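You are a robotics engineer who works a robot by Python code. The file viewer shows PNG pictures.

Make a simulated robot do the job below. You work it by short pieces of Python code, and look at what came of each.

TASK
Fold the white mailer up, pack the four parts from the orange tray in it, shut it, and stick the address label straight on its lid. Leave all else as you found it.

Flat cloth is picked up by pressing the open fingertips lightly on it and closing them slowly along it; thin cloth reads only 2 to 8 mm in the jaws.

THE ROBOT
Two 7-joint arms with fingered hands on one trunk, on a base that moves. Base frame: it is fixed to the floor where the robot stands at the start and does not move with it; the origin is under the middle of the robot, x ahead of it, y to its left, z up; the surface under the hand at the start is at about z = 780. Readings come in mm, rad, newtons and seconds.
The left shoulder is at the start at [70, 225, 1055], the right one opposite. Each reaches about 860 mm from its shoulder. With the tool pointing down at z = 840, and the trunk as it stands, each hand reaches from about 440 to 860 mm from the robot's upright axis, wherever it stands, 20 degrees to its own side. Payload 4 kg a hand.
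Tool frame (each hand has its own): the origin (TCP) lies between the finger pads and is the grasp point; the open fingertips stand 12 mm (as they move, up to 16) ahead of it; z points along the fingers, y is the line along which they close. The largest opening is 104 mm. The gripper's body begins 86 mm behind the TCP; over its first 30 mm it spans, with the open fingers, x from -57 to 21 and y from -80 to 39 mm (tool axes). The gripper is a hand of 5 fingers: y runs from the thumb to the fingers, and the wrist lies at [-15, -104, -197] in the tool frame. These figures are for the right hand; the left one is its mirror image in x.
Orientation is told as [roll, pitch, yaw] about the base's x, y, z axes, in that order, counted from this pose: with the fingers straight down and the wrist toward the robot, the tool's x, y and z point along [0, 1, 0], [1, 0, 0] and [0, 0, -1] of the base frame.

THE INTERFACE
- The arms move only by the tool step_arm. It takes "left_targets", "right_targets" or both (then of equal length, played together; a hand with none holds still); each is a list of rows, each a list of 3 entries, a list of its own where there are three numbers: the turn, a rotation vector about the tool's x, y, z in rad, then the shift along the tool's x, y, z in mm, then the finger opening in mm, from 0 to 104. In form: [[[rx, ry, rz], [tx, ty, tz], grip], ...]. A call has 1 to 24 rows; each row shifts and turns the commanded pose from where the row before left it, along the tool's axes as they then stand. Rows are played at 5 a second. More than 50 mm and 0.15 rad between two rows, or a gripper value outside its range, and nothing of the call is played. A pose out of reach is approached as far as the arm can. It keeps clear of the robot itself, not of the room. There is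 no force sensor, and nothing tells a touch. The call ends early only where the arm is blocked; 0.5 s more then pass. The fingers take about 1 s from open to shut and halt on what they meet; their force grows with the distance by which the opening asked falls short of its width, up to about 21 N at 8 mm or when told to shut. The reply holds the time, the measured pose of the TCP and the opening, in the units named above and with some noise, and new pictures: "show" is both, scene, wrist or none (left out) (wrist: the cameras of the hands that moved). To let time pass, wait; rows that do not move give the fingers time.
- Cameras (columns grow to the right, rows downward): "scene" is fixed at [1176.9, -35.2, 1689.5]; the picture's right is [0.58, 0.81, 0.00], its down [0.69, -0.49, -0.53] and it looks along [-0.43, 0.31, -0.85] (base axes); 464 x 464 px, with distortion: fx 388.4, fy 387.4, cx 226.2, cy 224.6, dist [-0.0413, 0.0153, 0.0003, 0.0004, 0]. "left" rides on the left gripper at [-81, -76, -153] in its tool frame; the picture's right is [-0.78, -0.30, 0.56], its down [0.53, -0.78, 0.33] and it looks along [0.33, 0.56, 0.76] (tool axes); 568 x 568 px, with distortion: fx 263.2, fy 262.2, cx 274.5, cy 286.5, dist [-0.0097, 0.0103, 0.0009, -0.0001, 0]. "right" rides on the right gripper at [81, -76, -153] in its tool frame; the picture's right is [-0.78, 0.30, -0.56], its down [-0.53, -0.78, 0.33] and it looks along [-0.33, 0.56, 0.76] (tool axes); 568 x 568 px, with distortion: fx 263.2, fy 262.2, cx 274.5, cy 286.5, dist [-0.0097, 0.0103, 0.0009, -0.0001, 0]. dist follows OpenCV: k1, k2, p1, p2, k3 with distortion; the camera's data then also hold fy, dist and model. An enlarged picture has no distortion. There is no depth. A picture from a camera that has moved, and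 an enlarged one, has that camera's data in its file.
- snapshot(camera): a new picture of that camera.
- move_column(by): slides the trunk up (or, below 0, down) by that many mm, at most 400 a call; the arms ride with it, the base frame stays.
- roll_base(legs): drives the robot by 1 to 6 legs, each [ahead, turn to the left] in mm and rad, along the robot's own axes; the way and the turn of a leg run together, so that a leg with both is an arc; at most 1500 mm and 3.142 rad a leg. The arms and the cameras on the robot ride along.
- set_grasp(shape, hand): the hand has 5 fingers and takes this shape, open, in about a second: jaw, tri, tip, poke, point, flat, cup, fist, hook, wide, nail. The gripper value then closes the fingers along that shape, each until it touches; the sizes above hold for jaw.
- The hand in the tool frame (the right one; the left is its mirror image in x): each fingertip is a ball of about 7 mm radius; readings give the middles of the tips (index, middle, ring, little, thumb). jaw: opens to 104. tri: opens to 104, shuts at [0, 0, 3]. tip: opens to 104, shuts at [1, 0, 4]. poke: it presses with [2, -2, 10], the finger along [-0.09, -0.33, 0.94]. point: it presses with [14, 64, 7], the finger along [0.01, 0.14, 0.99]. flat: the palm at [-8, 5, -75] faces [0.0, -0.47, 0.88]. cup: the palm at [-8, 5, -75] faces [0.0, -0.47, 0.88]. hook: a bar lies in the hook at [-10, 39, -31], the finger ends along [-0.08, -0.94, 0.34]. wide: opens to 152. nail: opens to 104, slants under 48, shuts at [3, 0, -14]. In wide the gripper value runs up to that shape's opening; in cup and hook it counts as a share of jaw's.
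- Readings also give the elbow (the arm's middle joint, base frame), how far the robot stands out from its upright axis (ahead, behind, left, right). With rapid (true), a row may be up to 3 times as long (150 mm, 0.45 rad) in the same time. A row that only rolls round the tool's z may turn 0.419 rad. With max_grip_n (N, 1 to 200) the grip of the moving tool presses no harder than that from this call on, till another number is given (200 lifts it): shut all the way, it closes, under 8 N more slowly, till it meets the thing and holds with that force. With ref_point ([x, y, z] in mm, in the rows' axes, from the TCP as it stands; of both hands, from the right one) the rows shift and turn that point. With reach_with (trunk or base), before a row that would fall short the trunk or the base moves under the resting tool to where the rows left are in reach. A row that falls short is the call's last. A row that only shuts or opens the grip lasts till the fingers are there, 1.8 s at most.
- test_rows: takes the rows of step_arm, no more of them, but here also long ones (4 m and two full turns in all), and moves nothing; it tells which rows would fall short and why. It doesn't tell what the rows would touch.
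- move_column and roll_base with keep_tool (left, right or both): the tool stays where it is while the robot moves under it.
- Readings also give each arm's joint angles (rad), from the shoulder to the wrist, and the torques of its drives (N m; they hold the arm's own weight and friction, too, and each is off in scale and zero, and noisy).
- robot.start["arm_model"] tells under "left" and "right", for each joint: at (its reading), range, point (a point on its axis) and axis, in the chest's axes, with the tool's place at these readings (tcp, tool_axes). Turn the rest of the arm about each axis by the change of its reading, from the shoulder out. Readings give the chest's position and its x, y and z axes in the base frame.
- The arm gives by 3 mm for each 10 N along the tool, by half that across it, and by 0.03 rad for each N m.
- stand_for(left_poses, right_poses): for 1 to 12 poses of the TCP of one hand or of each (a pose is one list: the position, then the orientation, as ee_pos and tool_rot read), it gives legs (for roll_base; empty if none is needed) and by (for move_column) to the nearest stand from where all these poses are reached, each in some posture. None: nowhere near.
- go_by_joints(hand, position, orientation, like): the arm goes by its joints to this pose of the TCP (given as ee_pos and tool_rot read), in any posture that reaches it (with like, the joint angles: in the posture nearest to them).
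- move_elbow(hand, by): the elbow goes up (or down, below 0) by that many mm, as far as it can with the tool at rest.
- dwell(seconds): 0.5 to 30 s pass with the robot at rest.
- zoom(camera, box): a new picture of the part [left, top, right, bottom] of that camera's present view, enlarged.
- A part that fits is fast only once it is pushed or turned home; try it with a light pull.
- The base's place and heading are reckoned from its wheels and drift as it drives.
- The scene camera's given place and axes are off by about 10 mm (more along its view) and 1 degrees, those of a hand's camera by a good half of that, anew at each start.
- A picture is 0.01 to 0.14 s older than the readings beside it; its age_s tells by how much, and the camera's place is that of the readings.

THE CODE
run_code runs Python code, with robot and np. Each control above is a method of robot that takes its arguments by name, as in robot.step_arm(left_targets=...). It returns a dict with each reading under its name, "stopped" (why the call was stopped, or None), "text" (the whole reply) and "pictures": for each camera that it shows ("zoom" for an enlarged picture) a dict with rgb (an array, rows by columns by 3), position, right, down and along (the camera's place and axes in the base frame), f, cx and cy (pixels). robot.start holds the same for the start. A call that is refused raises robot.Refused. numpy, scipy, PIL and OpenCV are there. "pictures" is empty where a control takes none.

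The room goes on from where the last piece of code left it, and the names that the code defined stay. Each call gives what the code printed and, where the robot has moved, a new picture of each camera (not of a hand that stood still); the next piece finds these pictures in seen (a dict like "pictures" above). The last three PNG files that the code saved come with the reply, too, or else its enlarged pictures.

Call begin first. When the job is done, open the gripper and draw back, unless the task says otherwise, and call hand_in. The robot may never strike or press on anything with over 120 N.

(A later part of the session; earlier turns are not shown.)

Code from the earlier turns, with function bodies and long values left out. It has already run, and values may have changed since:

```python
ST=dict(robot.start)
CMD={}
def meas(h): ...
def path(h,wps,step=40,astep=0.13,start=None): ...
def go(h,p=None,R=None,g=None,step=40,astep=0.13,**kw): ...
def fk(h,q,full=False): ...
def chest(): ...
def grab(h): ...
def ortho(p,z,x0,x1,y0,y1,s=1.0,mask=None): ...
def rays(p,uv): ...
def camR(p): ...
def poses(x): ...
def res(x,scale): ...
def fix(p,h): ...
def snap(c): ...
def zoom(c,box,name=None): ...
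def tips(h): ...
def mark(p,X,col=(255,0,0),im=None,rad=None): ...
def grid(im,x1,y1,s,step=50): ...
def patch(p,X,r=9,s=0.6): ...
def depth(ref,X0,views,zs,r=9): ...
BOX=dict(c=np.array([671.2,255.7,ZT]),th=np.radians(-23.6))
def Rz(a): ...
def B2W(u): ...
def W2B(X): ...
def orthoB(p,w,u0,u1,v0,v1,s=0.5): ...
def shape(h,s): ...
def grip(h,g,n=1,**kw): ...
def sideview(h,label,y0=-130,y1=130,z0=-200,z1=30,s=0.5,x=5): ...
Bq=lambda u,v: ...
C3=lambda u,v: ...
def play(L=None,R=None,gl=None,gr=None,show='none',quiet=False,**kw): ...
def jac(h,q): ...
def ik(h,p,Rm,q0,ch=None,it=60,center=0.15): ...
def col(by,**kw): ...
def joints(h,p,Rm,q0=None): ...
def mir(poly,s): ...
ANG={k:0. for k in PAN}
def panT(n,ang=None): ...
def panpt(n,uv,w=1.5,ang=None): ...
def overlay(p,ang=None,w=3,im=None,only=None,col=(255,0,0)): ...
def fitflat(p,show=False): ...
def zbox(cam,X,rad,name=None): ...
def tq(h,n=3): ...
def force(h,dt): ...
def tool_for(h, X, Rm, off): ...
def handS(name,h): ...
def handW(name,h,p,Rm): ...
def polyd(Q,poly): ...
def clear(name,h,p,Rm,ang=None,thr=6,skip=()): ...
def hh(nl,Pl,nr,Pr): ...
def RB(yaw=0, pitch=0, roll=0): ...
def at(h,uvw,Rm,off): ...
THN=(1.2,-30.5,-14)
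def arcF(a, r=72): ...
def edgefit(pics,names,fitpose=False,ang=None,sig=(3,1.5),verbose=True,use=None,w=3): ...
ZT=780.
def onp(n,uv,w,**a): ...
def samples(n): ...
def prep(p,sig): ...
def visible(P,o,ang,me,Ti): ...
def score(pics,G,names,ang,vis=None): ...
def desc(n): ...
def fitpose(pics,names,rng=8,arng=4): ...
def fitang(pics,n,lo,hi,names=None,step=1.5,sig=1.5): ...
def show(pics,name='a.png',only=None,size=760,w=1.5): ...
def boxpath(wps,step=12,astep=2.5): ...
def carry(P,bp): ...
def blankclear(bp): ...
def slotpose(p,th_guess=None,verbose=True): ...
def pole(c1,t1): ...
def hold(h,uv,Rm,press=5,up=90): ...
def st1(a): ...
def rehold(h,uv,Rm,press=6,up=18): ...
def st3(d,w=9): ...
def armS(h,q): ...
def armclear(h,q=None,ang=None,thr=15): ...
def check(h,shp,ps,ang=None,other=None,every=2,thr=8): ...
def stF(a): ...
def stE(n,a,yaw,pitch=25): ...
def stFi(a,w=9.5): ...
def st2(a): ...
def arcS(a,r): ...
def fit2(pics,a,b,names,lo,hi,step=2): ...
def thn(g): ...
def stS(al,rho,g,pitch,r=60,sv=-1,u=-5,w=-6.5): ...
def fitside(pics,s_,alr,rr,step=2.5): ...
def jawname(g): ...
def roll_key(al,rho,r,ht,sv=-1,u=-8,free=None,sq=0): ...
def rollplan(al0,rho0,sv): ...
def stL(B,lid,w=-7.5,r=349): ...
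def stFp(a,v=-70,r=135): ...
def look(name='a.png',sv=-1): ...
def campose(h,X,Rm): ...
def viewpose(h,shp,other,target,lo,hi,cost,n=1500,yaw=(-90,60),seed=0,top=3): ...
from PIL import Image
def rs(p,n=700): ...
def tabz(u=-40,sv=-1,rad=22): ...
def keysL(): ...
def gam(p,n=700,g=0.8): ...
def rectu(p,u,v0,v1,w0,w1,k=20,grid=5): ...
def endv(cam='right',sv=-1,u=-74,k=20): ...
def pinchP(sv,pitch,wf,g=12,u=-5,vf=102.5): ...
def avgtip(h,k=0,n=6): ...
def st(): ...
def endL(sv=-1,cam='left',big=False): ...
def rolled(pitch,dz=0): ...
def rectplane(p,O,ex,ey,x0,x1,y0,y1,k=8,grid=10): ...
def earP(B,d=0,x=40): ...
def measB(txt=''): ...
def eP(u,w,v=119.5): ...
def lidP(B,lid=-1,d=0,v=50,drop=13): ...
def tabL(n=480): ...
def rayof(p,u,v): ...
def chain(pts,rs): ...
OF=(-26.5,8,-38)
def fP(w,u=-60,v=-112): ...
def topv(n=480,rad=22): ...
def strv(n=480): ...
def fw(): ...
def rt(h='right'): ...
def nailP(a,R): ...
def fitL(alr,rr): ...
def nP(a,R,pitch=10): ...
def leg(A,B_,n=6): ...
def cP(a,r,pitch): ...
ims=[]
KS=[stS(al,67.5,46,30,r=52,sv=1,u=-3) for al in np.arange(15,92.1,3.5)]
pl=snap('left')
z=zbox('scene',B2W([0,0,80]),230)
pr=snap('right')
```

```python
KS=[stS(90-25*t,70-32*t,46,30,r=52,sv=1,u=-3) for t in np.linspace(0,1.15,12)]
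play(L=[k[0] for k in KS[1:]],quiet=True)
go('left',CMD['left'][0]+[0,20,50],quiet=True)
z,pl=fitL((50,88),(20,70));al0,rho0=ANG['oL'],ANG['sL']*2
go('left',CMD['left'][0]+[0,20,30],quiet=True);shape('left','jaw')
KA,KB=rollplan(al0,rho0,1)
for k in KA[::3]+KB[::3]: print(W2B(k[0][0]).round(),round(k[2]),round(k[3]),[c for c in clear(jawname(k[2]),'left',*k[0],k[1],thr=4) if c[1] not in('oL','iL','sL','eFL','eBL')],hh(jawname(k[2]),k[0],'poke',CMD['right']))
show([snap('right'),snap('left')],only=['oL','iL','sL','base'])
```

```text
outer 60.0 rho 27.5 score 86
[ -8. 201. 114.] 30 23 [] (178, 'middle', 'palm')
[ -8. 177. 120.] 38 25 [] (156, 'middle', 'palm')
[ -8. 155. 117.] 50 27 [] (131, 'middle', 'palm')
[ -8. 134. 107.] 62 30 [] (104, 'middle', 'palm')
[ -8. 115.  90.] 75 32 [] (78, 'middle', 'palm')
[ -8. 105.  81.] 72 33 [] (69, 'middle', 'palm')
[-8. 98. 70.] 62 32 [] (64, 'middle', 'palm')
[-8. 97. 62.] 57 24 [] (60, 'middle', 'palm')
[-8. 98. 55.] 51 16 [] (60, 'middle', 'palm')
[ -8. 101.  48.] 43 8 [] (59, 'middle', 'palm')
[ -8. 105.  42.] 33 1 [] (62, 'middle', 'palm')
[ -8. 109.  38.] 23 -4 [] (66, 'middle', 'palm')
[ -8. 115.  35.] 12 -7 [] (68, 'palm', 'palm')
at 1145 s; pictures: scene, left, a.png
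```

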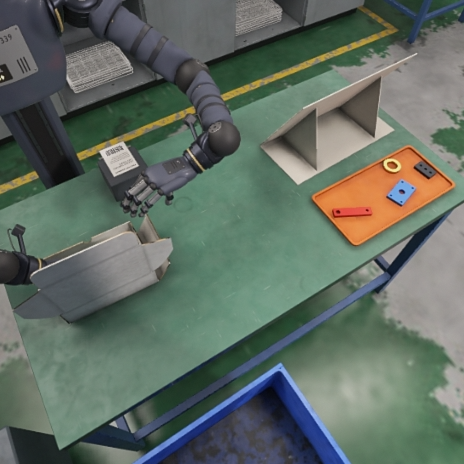

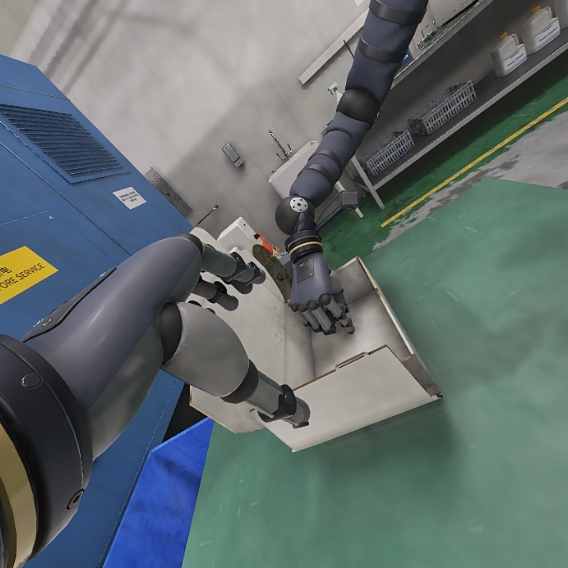

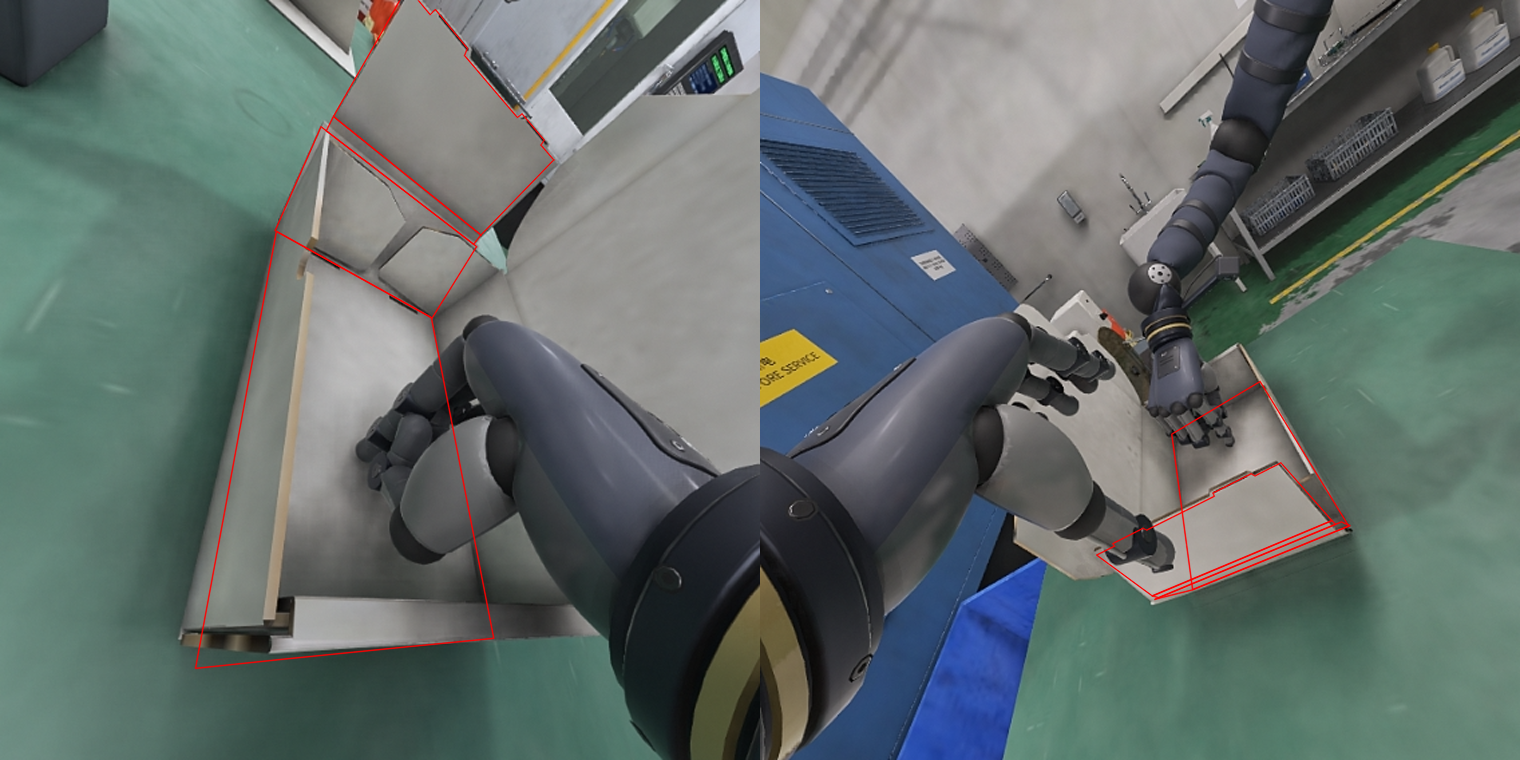

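```python
pl=snap('left');z=zbox('scene',B2W([0,0,80]),230);pr=snap('right');res=[]
for c,th in (((646.8,-49.1),-6),((645,-52),-7),((648,-50),-5)):
    BOX['c']=np.array([*c,ZT],float);BOX['th']=np.radians(th);fitpose([z,pl,pr],['base','oR','sR','F','B','lid','dR','dL'],rng=3,arng=1.2)
    res.append((score([z,pl,pr],[prep(p,1.2) for p in (z,pl,pr)],['base','oR','sR','F','B','lid','dR','dL'],ANG,{}),BOX['c'].copy(),BOX['th']))
_,BOX['c'],BOX['th']=max(res,key=lambda r:r[0])
fitside([z,pl,pr],'L',(50,70),(15,45));al0,rho0=ANG['oL'],ANG['sL']*2
show([pr,z])
```

```text
pose [648.8 -51.5 780. ] -5.24 score 202
pose [648.2 -50.2 780. ] -6.45 score 239
pose [648.8 -51.4 780. ] -5.23 score 202
outer 62.5 rho 27.5 score 94
at 1145 s; pictures: a.png
```

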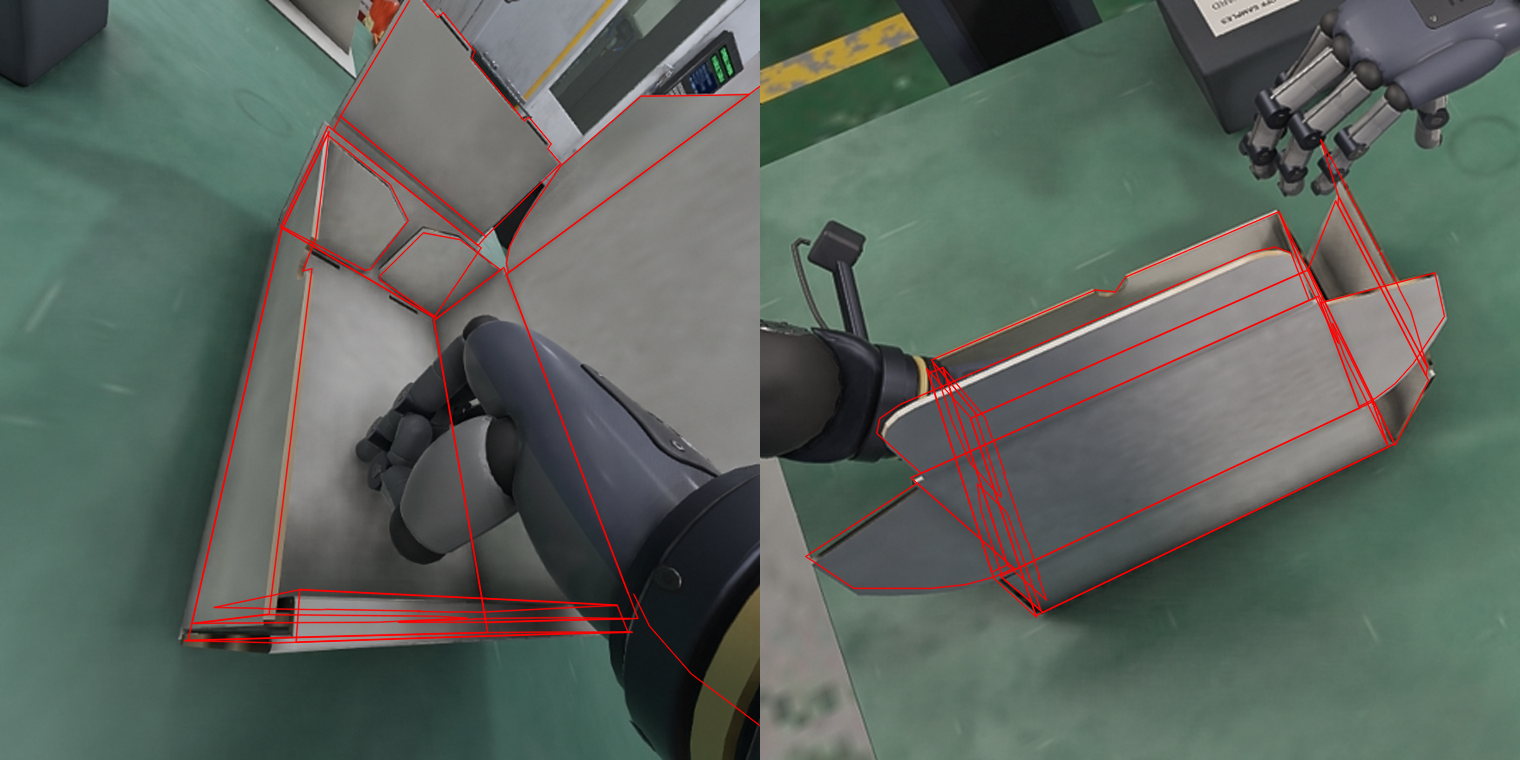

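```python
KA,KB=rollplan(al0,rho0,1)
dv=Rz(BOX['th'])@[0,1,0]
Ps=(KA[0][0][0]+dv*18,KA[0][0][1])
go('left',CMD['left'][0]+dv*50+[0,0,25],quiet=True);grip('left',30,2,quiet=True)
pl_=path('left',[(Ps[0]+dv*25+[0,0,50],Ps[1]),Ps,KA[0][0]],step=20);check('left','jaw0',pl_,every=1,thr=8);print(clear('jaw104','left',*Ps,thr=3))
play(L=pl_,quiet=True)
ks=KA[1:]+KB[:1]
play(L=[k[0] for k in ks],gl=[k[2] for k in ks])
z,pl=fitL((70,92),(50,100));show([snap('right'),pl],only=['oL','iL','sL'])
```

```text
checked 8 q end [ 0.9  0.6 -0.7  1.1  1.9 -1.5 -1.4]
[('index', 'iL', -4), ('middle', 'iL', -6), ('ring', 'iL', -5)]
left pos [649.1  54.7 863.9] err [-3.  -0.8  3.3] aerr 0.004 grip 63.0 q [ 0.8  0.4 -0.7  1.1  2.  -1.3 -1.5]
outer 85.0 rho 77.5 score 63
at 1153 s; pictures: scene, left, a.png
```

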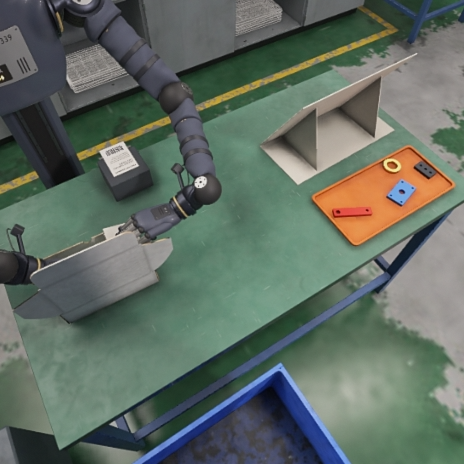

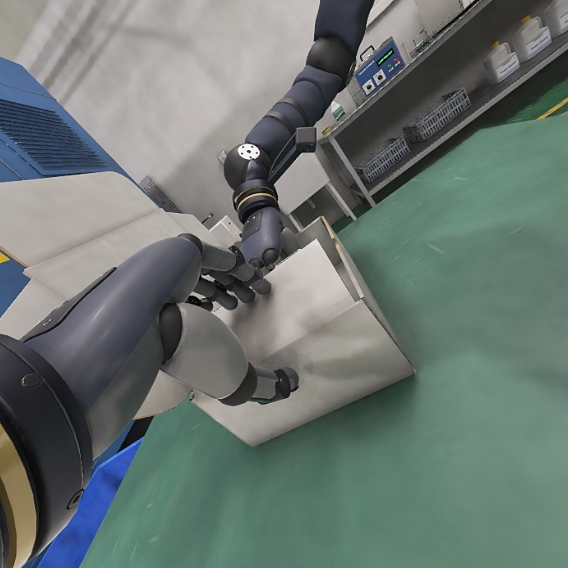

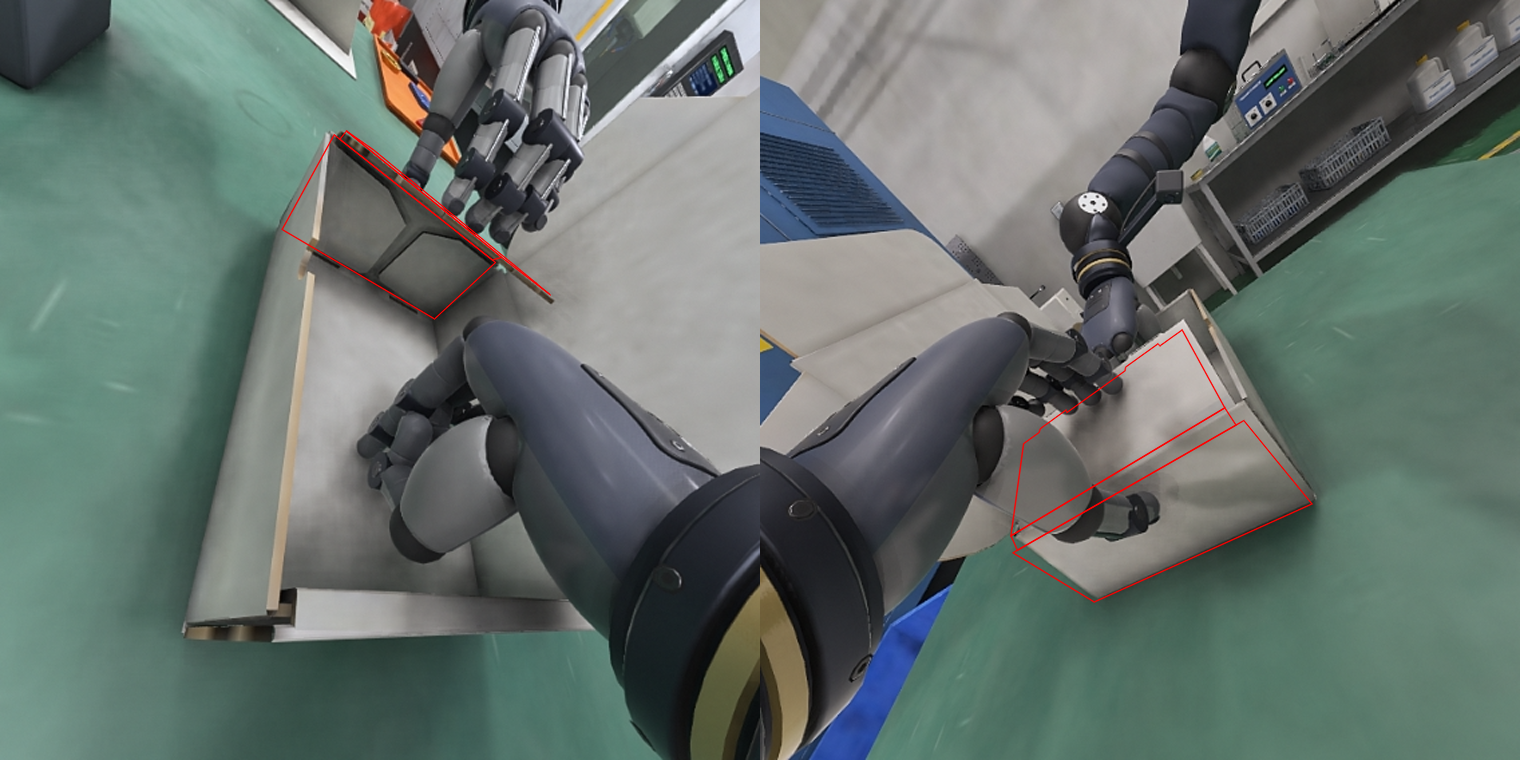

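```python
ks=[k for k in KB[1:13] for _ in range(2)]
play(L=[k[0] for k in ks],gl=[k[2] for k in ks])
print(rt('left'))
z,pl=fitL((85,92.5),(100,150));
Image.fromarray(np.hstack([gam(zbox('right',B2W([0,100,45]),90),700),gam(zbox('left',B2W([-70,116,75]),20),700)])).save('a.png')
```

```text
left pos [649.2  50.  832.2] err [-2.3 -0.6  4.4] aerr 0.005 grip 42.9 q [ 0.9  0.4 -1.   1.2  1.6 -1.2 -1.2]
g 42.9 fy [28.8 30.7 25.5 27.9] thumb [ -0.1 -27.2   3.1]
outer 92.5 rho 145.0 score 66
at 1158 s; pictures: scene, left, a.png
```

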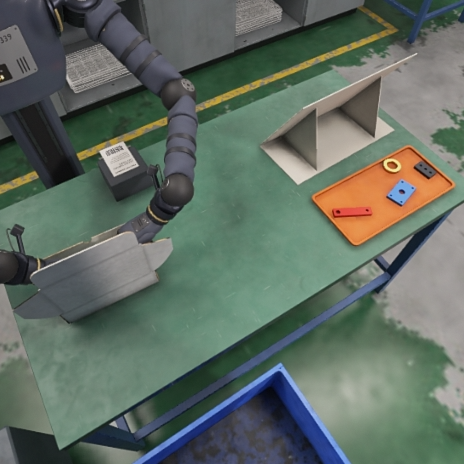

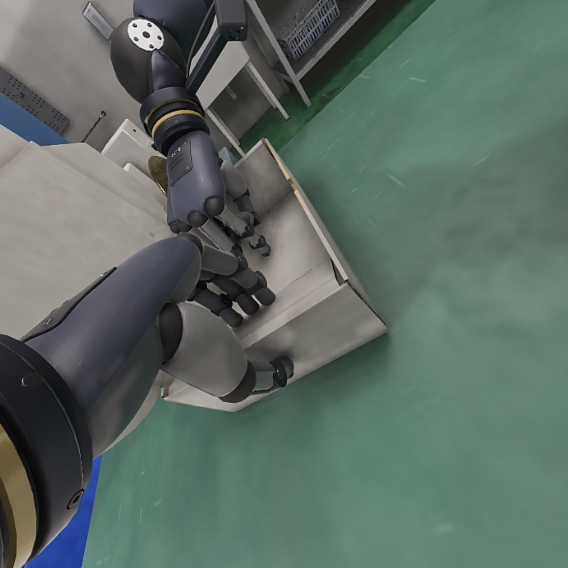

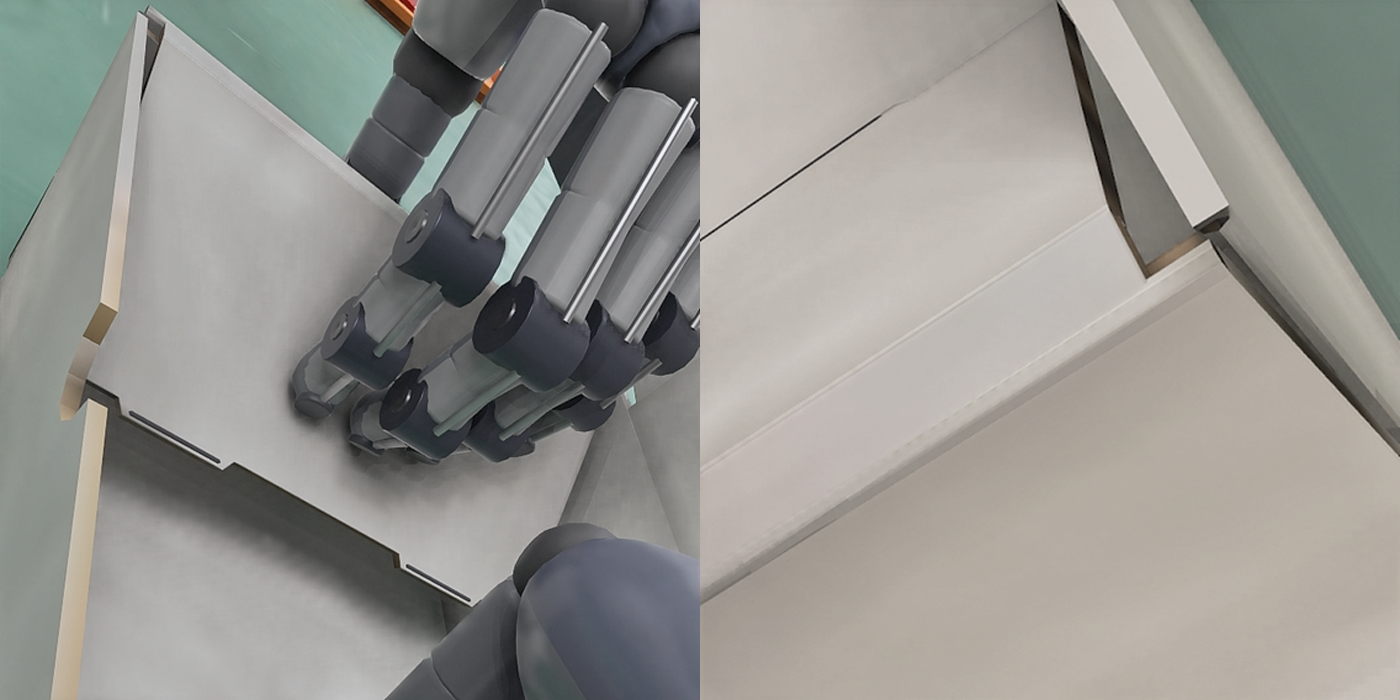

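```python
def tabR(n=480): return gam(zbox('right',B2W([-35,105,6]),35),n)
ims=[]
for grp in (KB[13:17],KB[17:19],KB[19:21],KB[21:22]):
    ks=[k for k in grp for _ in range(2)]
    play(L=[(k[0][0]+[1.5,0,-5],k[0][1]) for k in ks],gl=[k[2] for k in ks],quiet=True);print(round(ks[-1][2]),rt('left'));ims.append(tabR())
ims.append(gam(zbox('left',B2W([-70,116,75]),20),480))
grip('left',0,3,quiet=True,max_grip_n=10);print(rt('left'));ims.append(tabR())
Image.fromarray(np.vstack([np.hstack(ims[:3]),np.hstack(ims[3:])])).save('a.png')
```

```text
30 g 31.0 fy [21.3 25.2 21.4 23. ] thumb [ -1.  -20.    2.7]
23 g 25.4 fy [18.9 19.1 16.7 18.7] thumb [ -0.2 -16.4   2.1]
15 g 22.2 fy [16.5 18.4 17.1 17.3] thumb [ -0.2 -15.7   2.2]
12 g 21.2 fy [18.  19.1 17.1 17.3] thumb [ -1.6 -14.3   1.4]
g 22.7 fy [17.6 18.4 17.1 17.3] thumb [ -0.4 -15.4   1.6]
at 1165 s; pictures: scene, left, a.png
```

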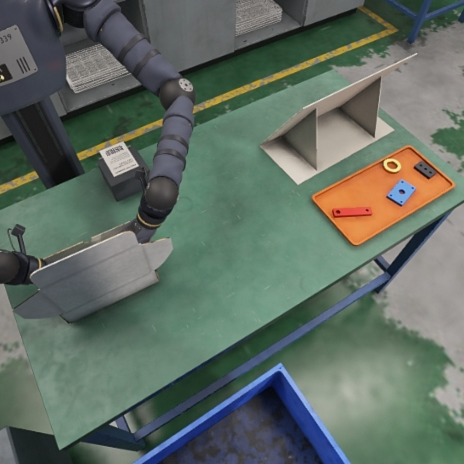

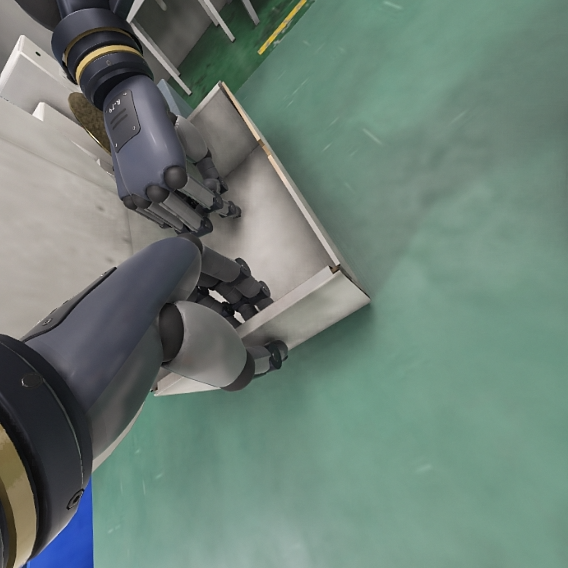

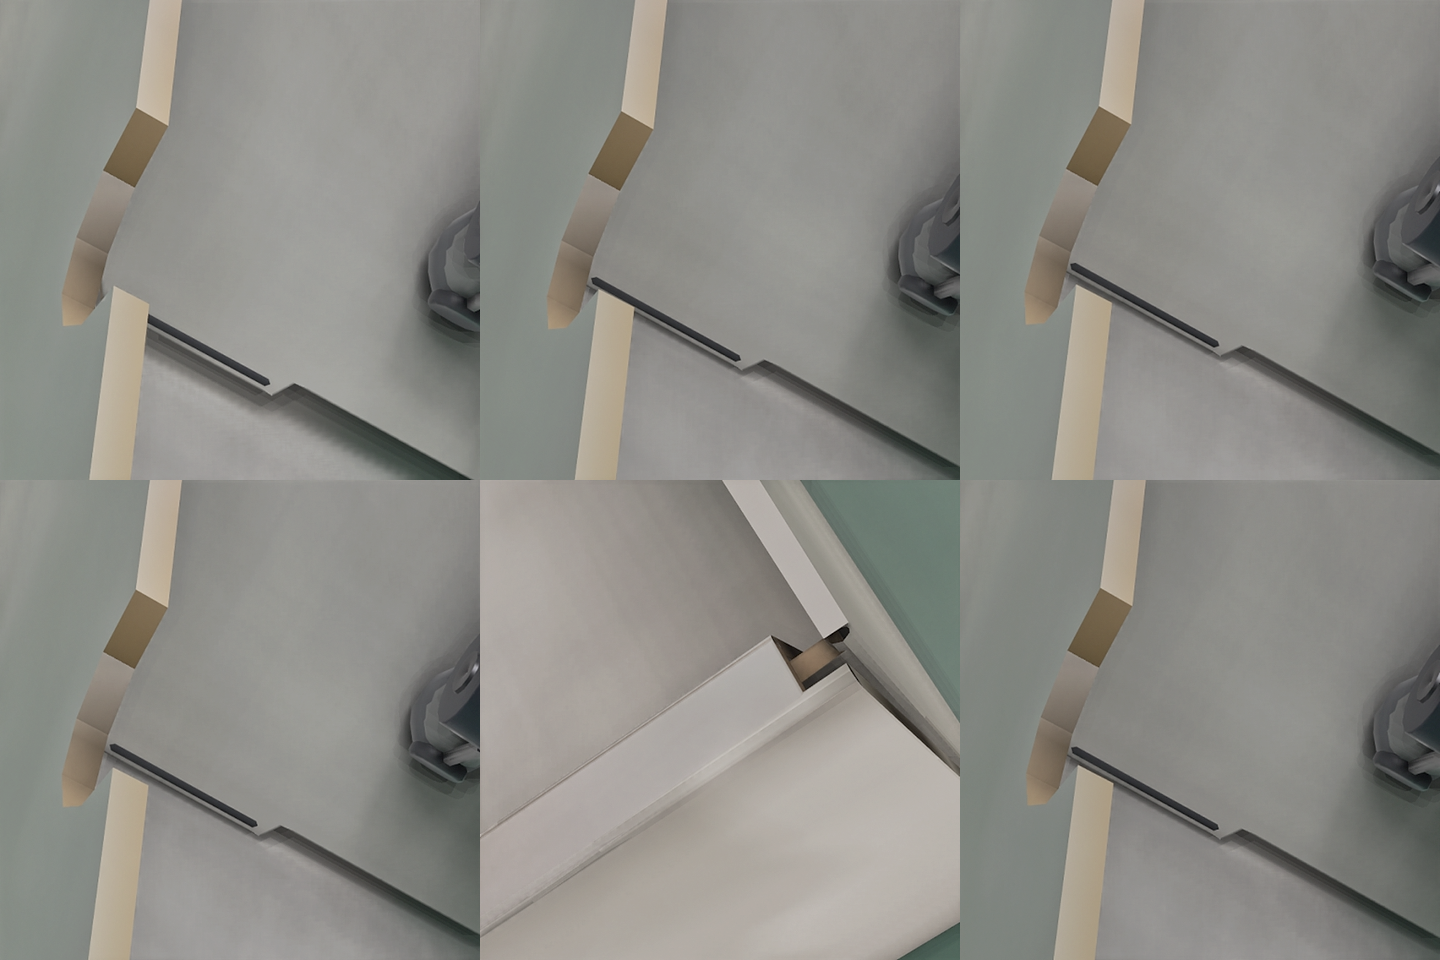

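```python
print(W2B(np.array(tips('left'))).round(1))
grip('left',40,2,quiet=True,max_grip_n=200)
def lowP(pitch,vf,wf,g): return at('left',[-8,vf,wf],RB(-90,pitch),(0,g/2+7,3.5))
cor=np.array([1.5,0,-4.])
P=lowP(-14,83,13,32);print([c for c in clear('jaw0','left',*P,thr=3) if c[1] in('table','base','lid','dL','B','F')],W2B(P[0]))
go('left',P[0]+cor,P[1],g=44,step=6,quiet=True);print(W2B(np.array(tips('left'))).round(1));ims=[tabR()]
play(L=[CMD['left']]*4,gl=[34,24,0,0],quiet=True);print(rt('left'));ims.append(tabR())
for pitch,vf,g in ((-9,90,24),(-4,96,17),(0,101,11)):
    P=lowP(pitch,vf,14,g);go('left',P[0]+cor,P[1],step=3,astep=0.03,quiet=True);print(pitch,rt('left'),W2B(np.array(tips('left'))[[1,4]]).round(1).tolist());ims.append(tabR())
ims.append(gam(zbox('left',B2W([-70,116,75]),20),480))
Image.fromarray(np.vstack([np.hstack(ims[:3]),np.hstack(ims[3:])])).save('a.png')
```

```text
[[-15.6  94.5  32. ]
 [  1.5  93.6  31.7]
 [ 16.5  94.4  35.9]
 [ 32.6  92.8  47.6]
 [ -9.8 127.1  37.5]]
[] [ -8.  104.5  22. ]
[[-14.9  77.3  11.6]
 [  1.   76.7  11. ]
 [ 18.5  75.1  15.9]
 [ 32.6  69.3  26.8]
 [ -8.2 133.2  26.5]]
g 32.8 fy [22.3 22.6 21.  21.2] thumb [ -0.2 -20.6   2.6]
-9 g 25.8 fy [19.  18.6 17.7 16.7] thumb [  0.3 -17.1   1.3] [[2.2, 90.8, 15.2], [-8.3, 126.0, 21.9]]
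-4 g 21.5 fy [15.7 16.7 16.3 16.7] thumb [ -0.5 -13.4   0.6] [[2.1, 94.2, 15.4], [-9.4, 124.2, 19.9]]
0 g 19.1 fy [13.7 15.2 15.2 15.1] thumb [  0.  -10.3   1.1] [[4.2, 98.9, 16.3], [-6.9, 124.4, 18.3]]
at 1174 s; pictures: scene, left, a.png
```

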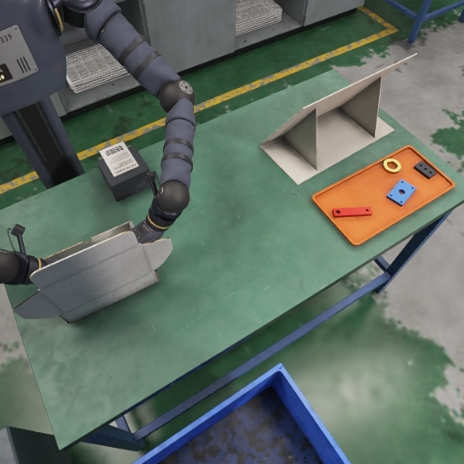

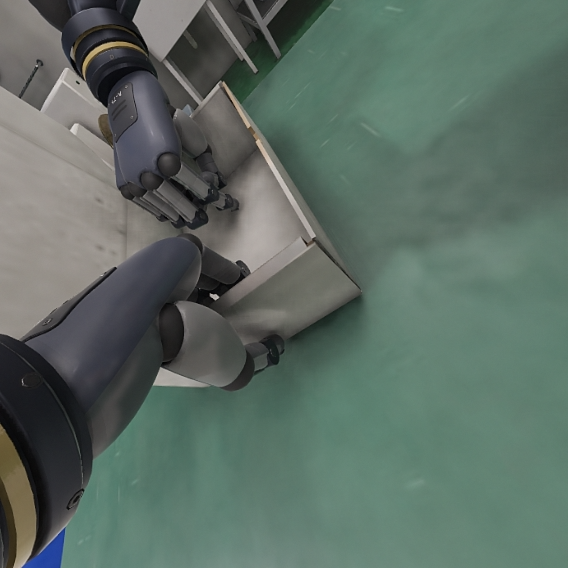

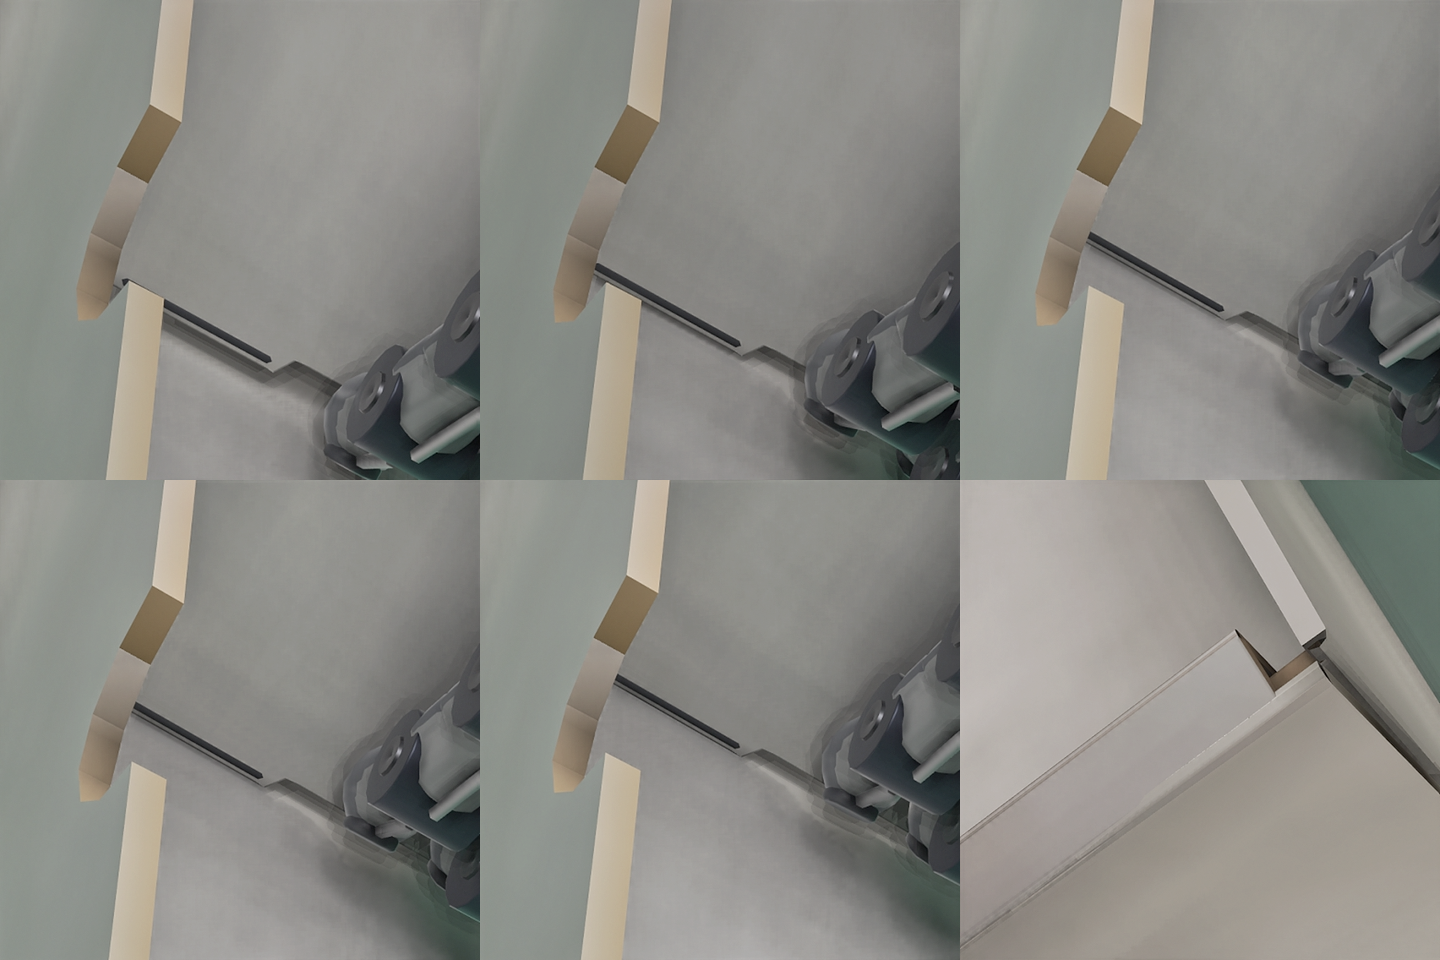

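```python
ims=[]
grip('left',26,2,quiet=True);ims.append(tabR());print(rt('left'))
P=lowP(-13,100,13,12);go('left',P[0]+cor,P[1],step=3,astep=0.06,quiet=True)
play(L=[CMD['left']]*3,gl=[14,0,0],quiet=True);print(rt('left'));ims.append(tabR())
for pitch,vf,g in ((-8,102,10),(-3,103,8),(1,104,7)):
    P=lowP(pitch,vf,14.5,g);go('left',P[0]+cor,P[1],step=3,astep=0.03,quiet=True);print(pitch,rt('left'),W2B(np.array(tips('left'))[[1,4]]).round(1).tolist());ims.append(tabR())
ims.append(gam(zbox('left',B2W([-70,116,75]),20),480))
Image.fromarray(np.vstack([np.hstack(ims[:3]),np.hstack(ims[3:])])).save('a.png')
```

```text
g 25.0 fy [16.8 18.4 18.2 18.1] thumb [  0.1 -14.7   0.8]
g 7.2 fy [6.4 6.8 6.3 5.7] thumb [  0.  -12.8   1.6]
-8 g 6.8 fy [6.4 6.8 6.3 5.7] thumb [  0.  -12.8   1.6] [[3.8, 106.9, 12.4], [-7.0, 126.0, 17.3]]
-3 g 6.8 fy [7.1 6.8 7.2 5.7] thumb [  0.4 -12.2   2.5] [[4.0, 106.9, 13.0], [-6.2, 125.8, 15.5]]
1 g 8.0 fy [7.1 6.9 7.4 5.7] thumb [  0.3 -12.4   1.5] [[0.4, 106.0, 15.0], [-8.4, 125.5, 16.9]]
at 1181 s; pictures: scene, left, a.png
```

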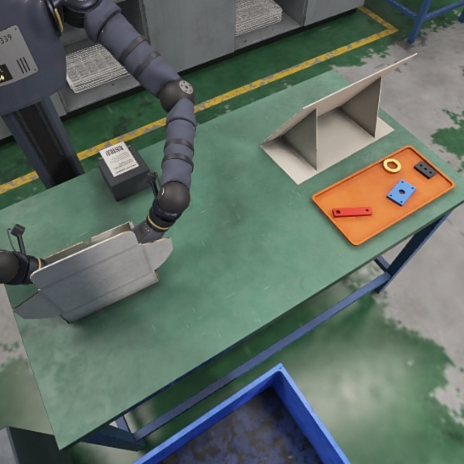

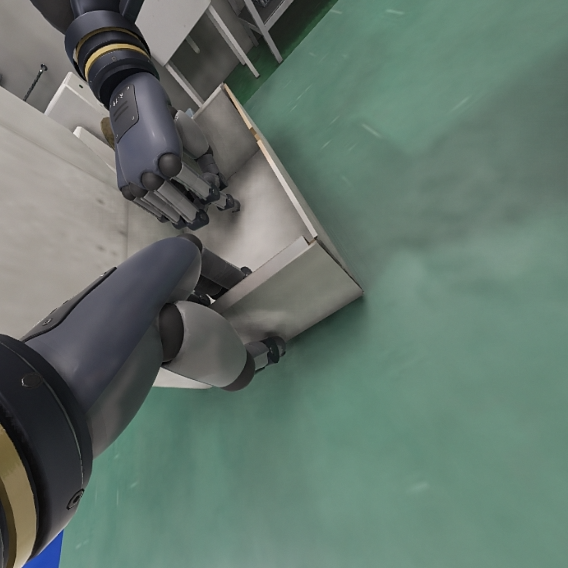

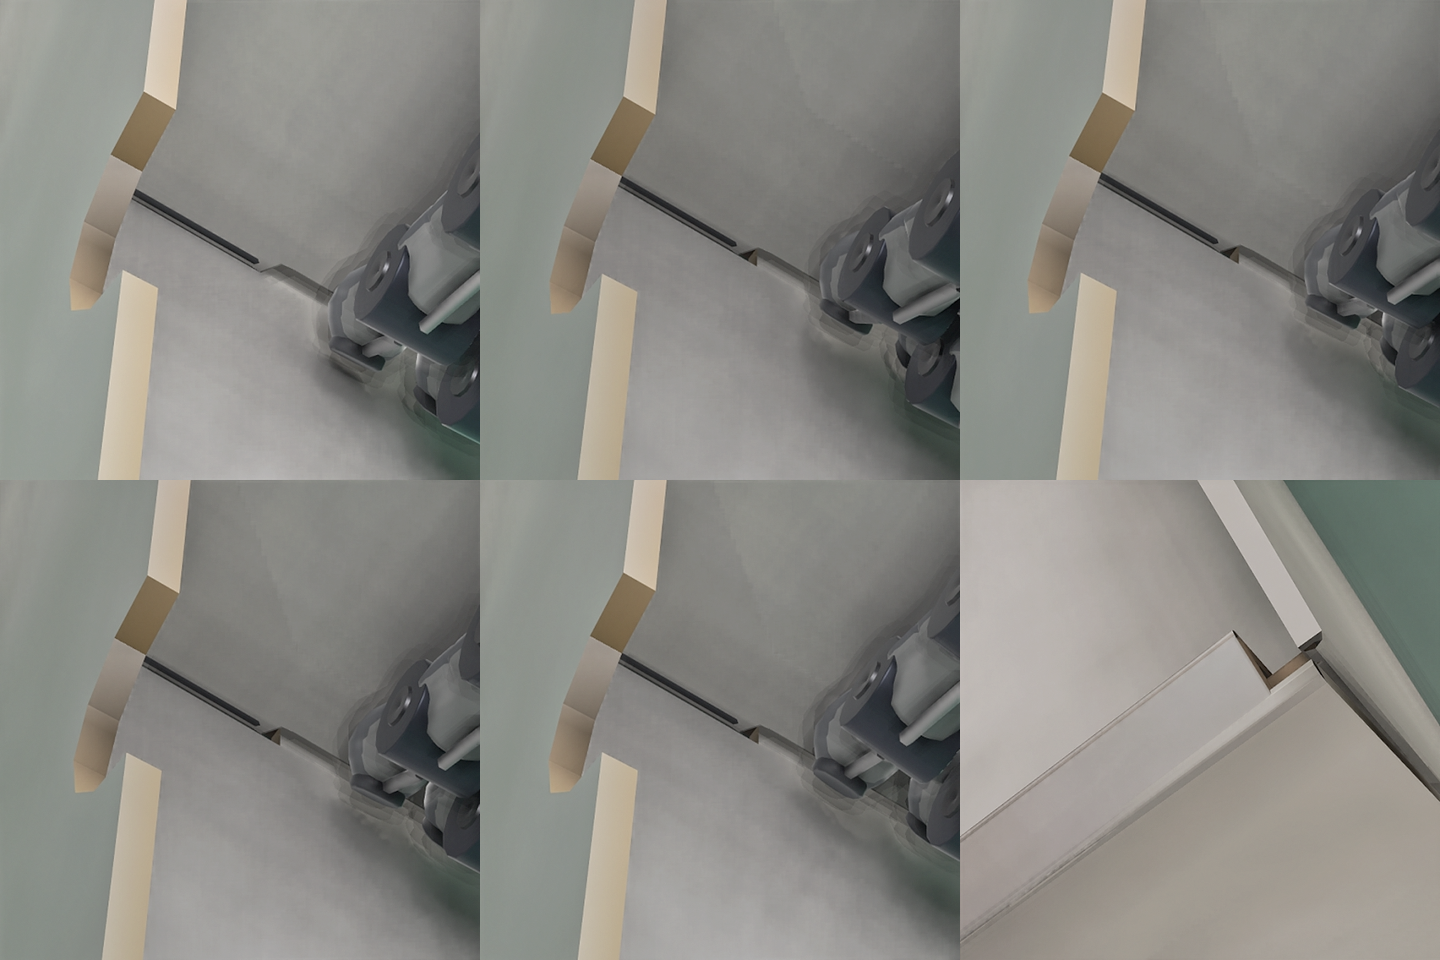

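```python
P=lowP(-4,104,14.5,7);go('left',P[0]+cor,P[1],step=3,astep=0.03,quiet=True)
grip('left',0,2,quiet=True,max_grip_n=7)
go('right',CMD['right'][0]+[0,0,22],step=8,quiet=True);go('right',CMD['right'][0]+[-15,0,105],quiet=True)
shape('right','fist')
ANG.update(oL=90,sL=70,iL=110,eFL=90,eBL=90)
pl=snap('left');z=zbox('scene',B2W([0,0,80]),230);pr=snap('right')
fitpose([z,pl,pr],['base','oR','sR','F','B','lid','dR','dL','oL'],rng=3,arng=1.2)
print(W2B(CMD['left'][0]),W2B(meas('left')[0]))
for ul in (-60,-64):
  for yaw,roll in ((80,3),(70,3),(70,0)):
    Rm=RB(yaw,25,roll);P=at('right',[ul,112,83],Rm,OF);q,e,mg,el=ik('right',*P,ST['right_joint angles'],it=25)
    print(ul,yaw,roll,round(e,3),round(mg,2),hh('jaw0',meas('left'),'fist',P),[c for c in clear('fist','right',*P,thr=3) if c[1] in('F','sL','DISP')],armclear('right',q))
```

```text
pose [646.5 -51.7 780. ] -5.68 score 215
[ -3.4 116.2  14.7] [ -4.6 115.   16.6]
-60 80 3 0.0 0.85 (10, 'palm', 'little') [('middle', 'F', -2), ('middle', 'sL', -2), ('ring', 'sL', -2), ('little', 'sL', -1)] []
-60 70 3 0.0 0.79 (12, 'palm', 'little') [('middle', 'F', -2), ('middle', 'sL', -1), ('ring', 'sL', -2), ('little', 'sL', -1)] []
-60 70 0 0.0 0.78 (13, 'palm', 'little') [('middle', 'F', -3), ('middle', 'sL', -2), ('ring', 'sL', -2), ('little', 'sL', 0)] []
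-64 80 3 0.0 0.86 (14, 'palm', 'little') [('middle', 'F', -2), ('middle', 'sL', 1), ('ring', 'sL', -2), ('little', 'sL', -1)] []
-64 70 3 0.0 0.78 (16, 'palm', 'little') [('middle', 'F', -2), ('middle', 'sL', 1), ('ring', 'sL', -2), ('little', 'sL', -1)] []
-64 70 0 0.0 0.77 (17, 'palm', 'little') [('middle', 'F', -3), ('middle', 'sL', 1), ('ring', 'sL', -2), ('little', 'sL', 0)] []
at 1187 s; pictures: scene, right, left, 2103_zoom.png
```

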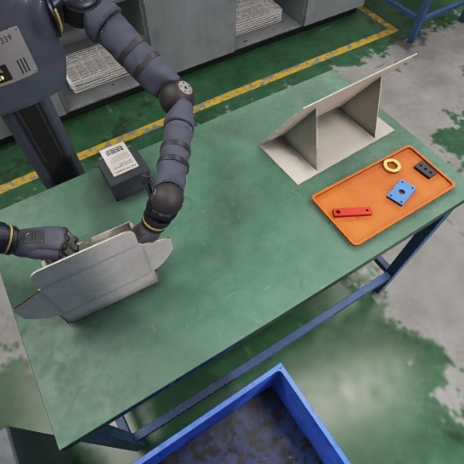

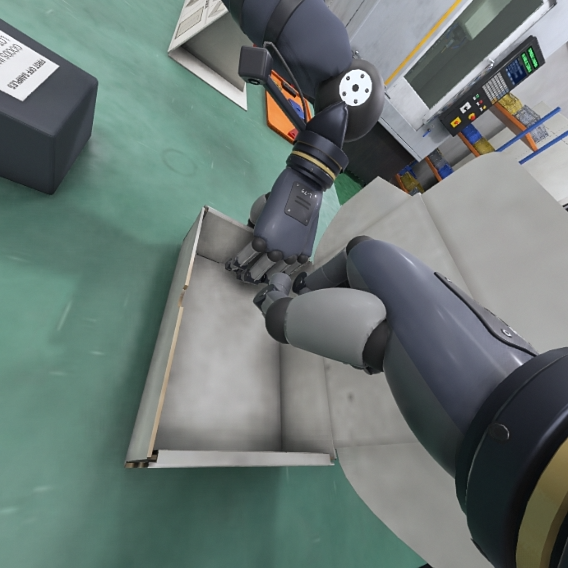

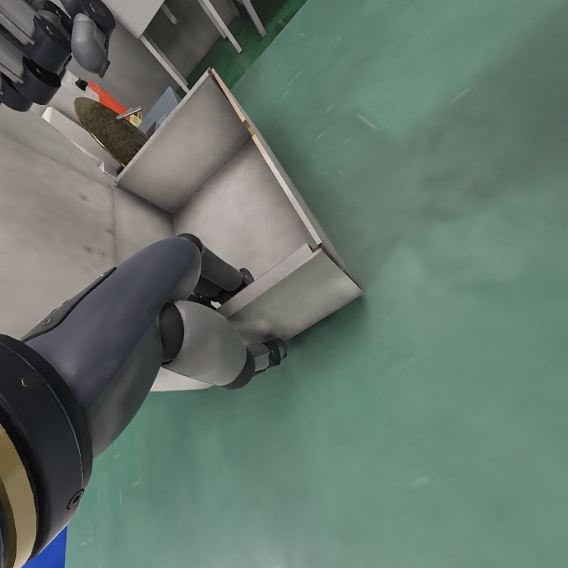

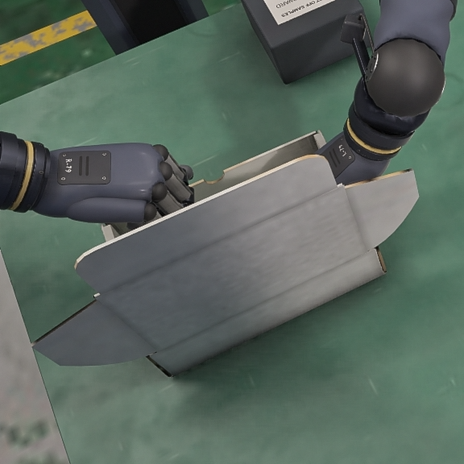

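```python
RF2=RB(78,25,5)
def gP(w,u=-61,v=111): return at('right',[u,v,w],RF2,OF)
P=gP(93);print(hh('jaw0',meas('left'),'fist',gP(81)))
pr_=path('right',[(P[0]+[-25,-70,45],RF2),(P[0]+[-12,0,25],RF2),P],step=25);check('right','fist',pr_,other='jaw0',every=1,thr=6)
play(R=pr_);tr0=tq('right',3)
def strv(n=480): return gam(zbox('left',B2W([-30,114,75]),14),n)
def fw():
    o=[]
    for i in range(4): snap('scene');p_,R_=meas('right');o.append(p_+R_@np.array(OF))
    return W2B(np.mean(o,0)).round(1)
ims=[strv()];print(fw())
for w in (82,75,68,61,54):
    go('right',*gP(w,v=111-(82-w)*0.08),step=2.5,quiet=True);F=force('right',tq('right',3)-tr0);print(w,fw(),F.round(1),rt('left'));ims.append(strv())
    if F[2]<-40: break
while len(ims)<6: ims.append(ims[0]*0)
Image.fromarray(np.vstack([np.hstack(ims[:3]),np.hstack(ims[3:])])).save('a.png')
```

```text
(10, 'palm', 'little')
  9 [565.2  82.2 850.1] [(21, 'palm', 'little')]
  10 [571.2  82.2 837.6] [(13, 'palm', 'little')]
checked 11 q end [ 0.7  0.4 -1.1  1.7  1.3 -0.6 -0.4]
right pos [570.3  84.3 835.6] err [-0.9  2.1 -2. ] aerr 0.005 grip 0.1 q [ 0.7  0.5 -1.2  1.7  1.2 -0.6 -0.4]
[-62.1 112.8  91.2]
82 [-62.  111.9  83.6] [-1.1 -2.3 -2. ] g 7.6 fy [7.2 6.4 6.5 4.7] thumb [  0.1 -14.    1.6]
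75 [-62.5 111.6  83.3] [ -3.1  -2.1 -10.9] g 7.2 fy [7.2 7.  5.1 5. ] thumb [  0.1 -14.    1.6]
68 [-62.4 111.9  83.1] [ -3.4  -5.  -18.2] g 7.1 fy [7.2 7.  6.  5.1] thumb [  0.1 -14.    1.6]
61 [-62.7 112.8  84.4] [ -3.9  -5.6 -28.7] g 6.8 fy [7.2 7.  5.1 5.3] thumb [  0.1 -14.    1.6]
54 [-60.5 112.5  84.2] [ -5.4  -8.2 -37.3] g 6.8 fy [7.2 7.  5.1 5.3] thumb [  0.1 -14.    1.6]
at 1204 s; pictures: scene, right, a.png
```

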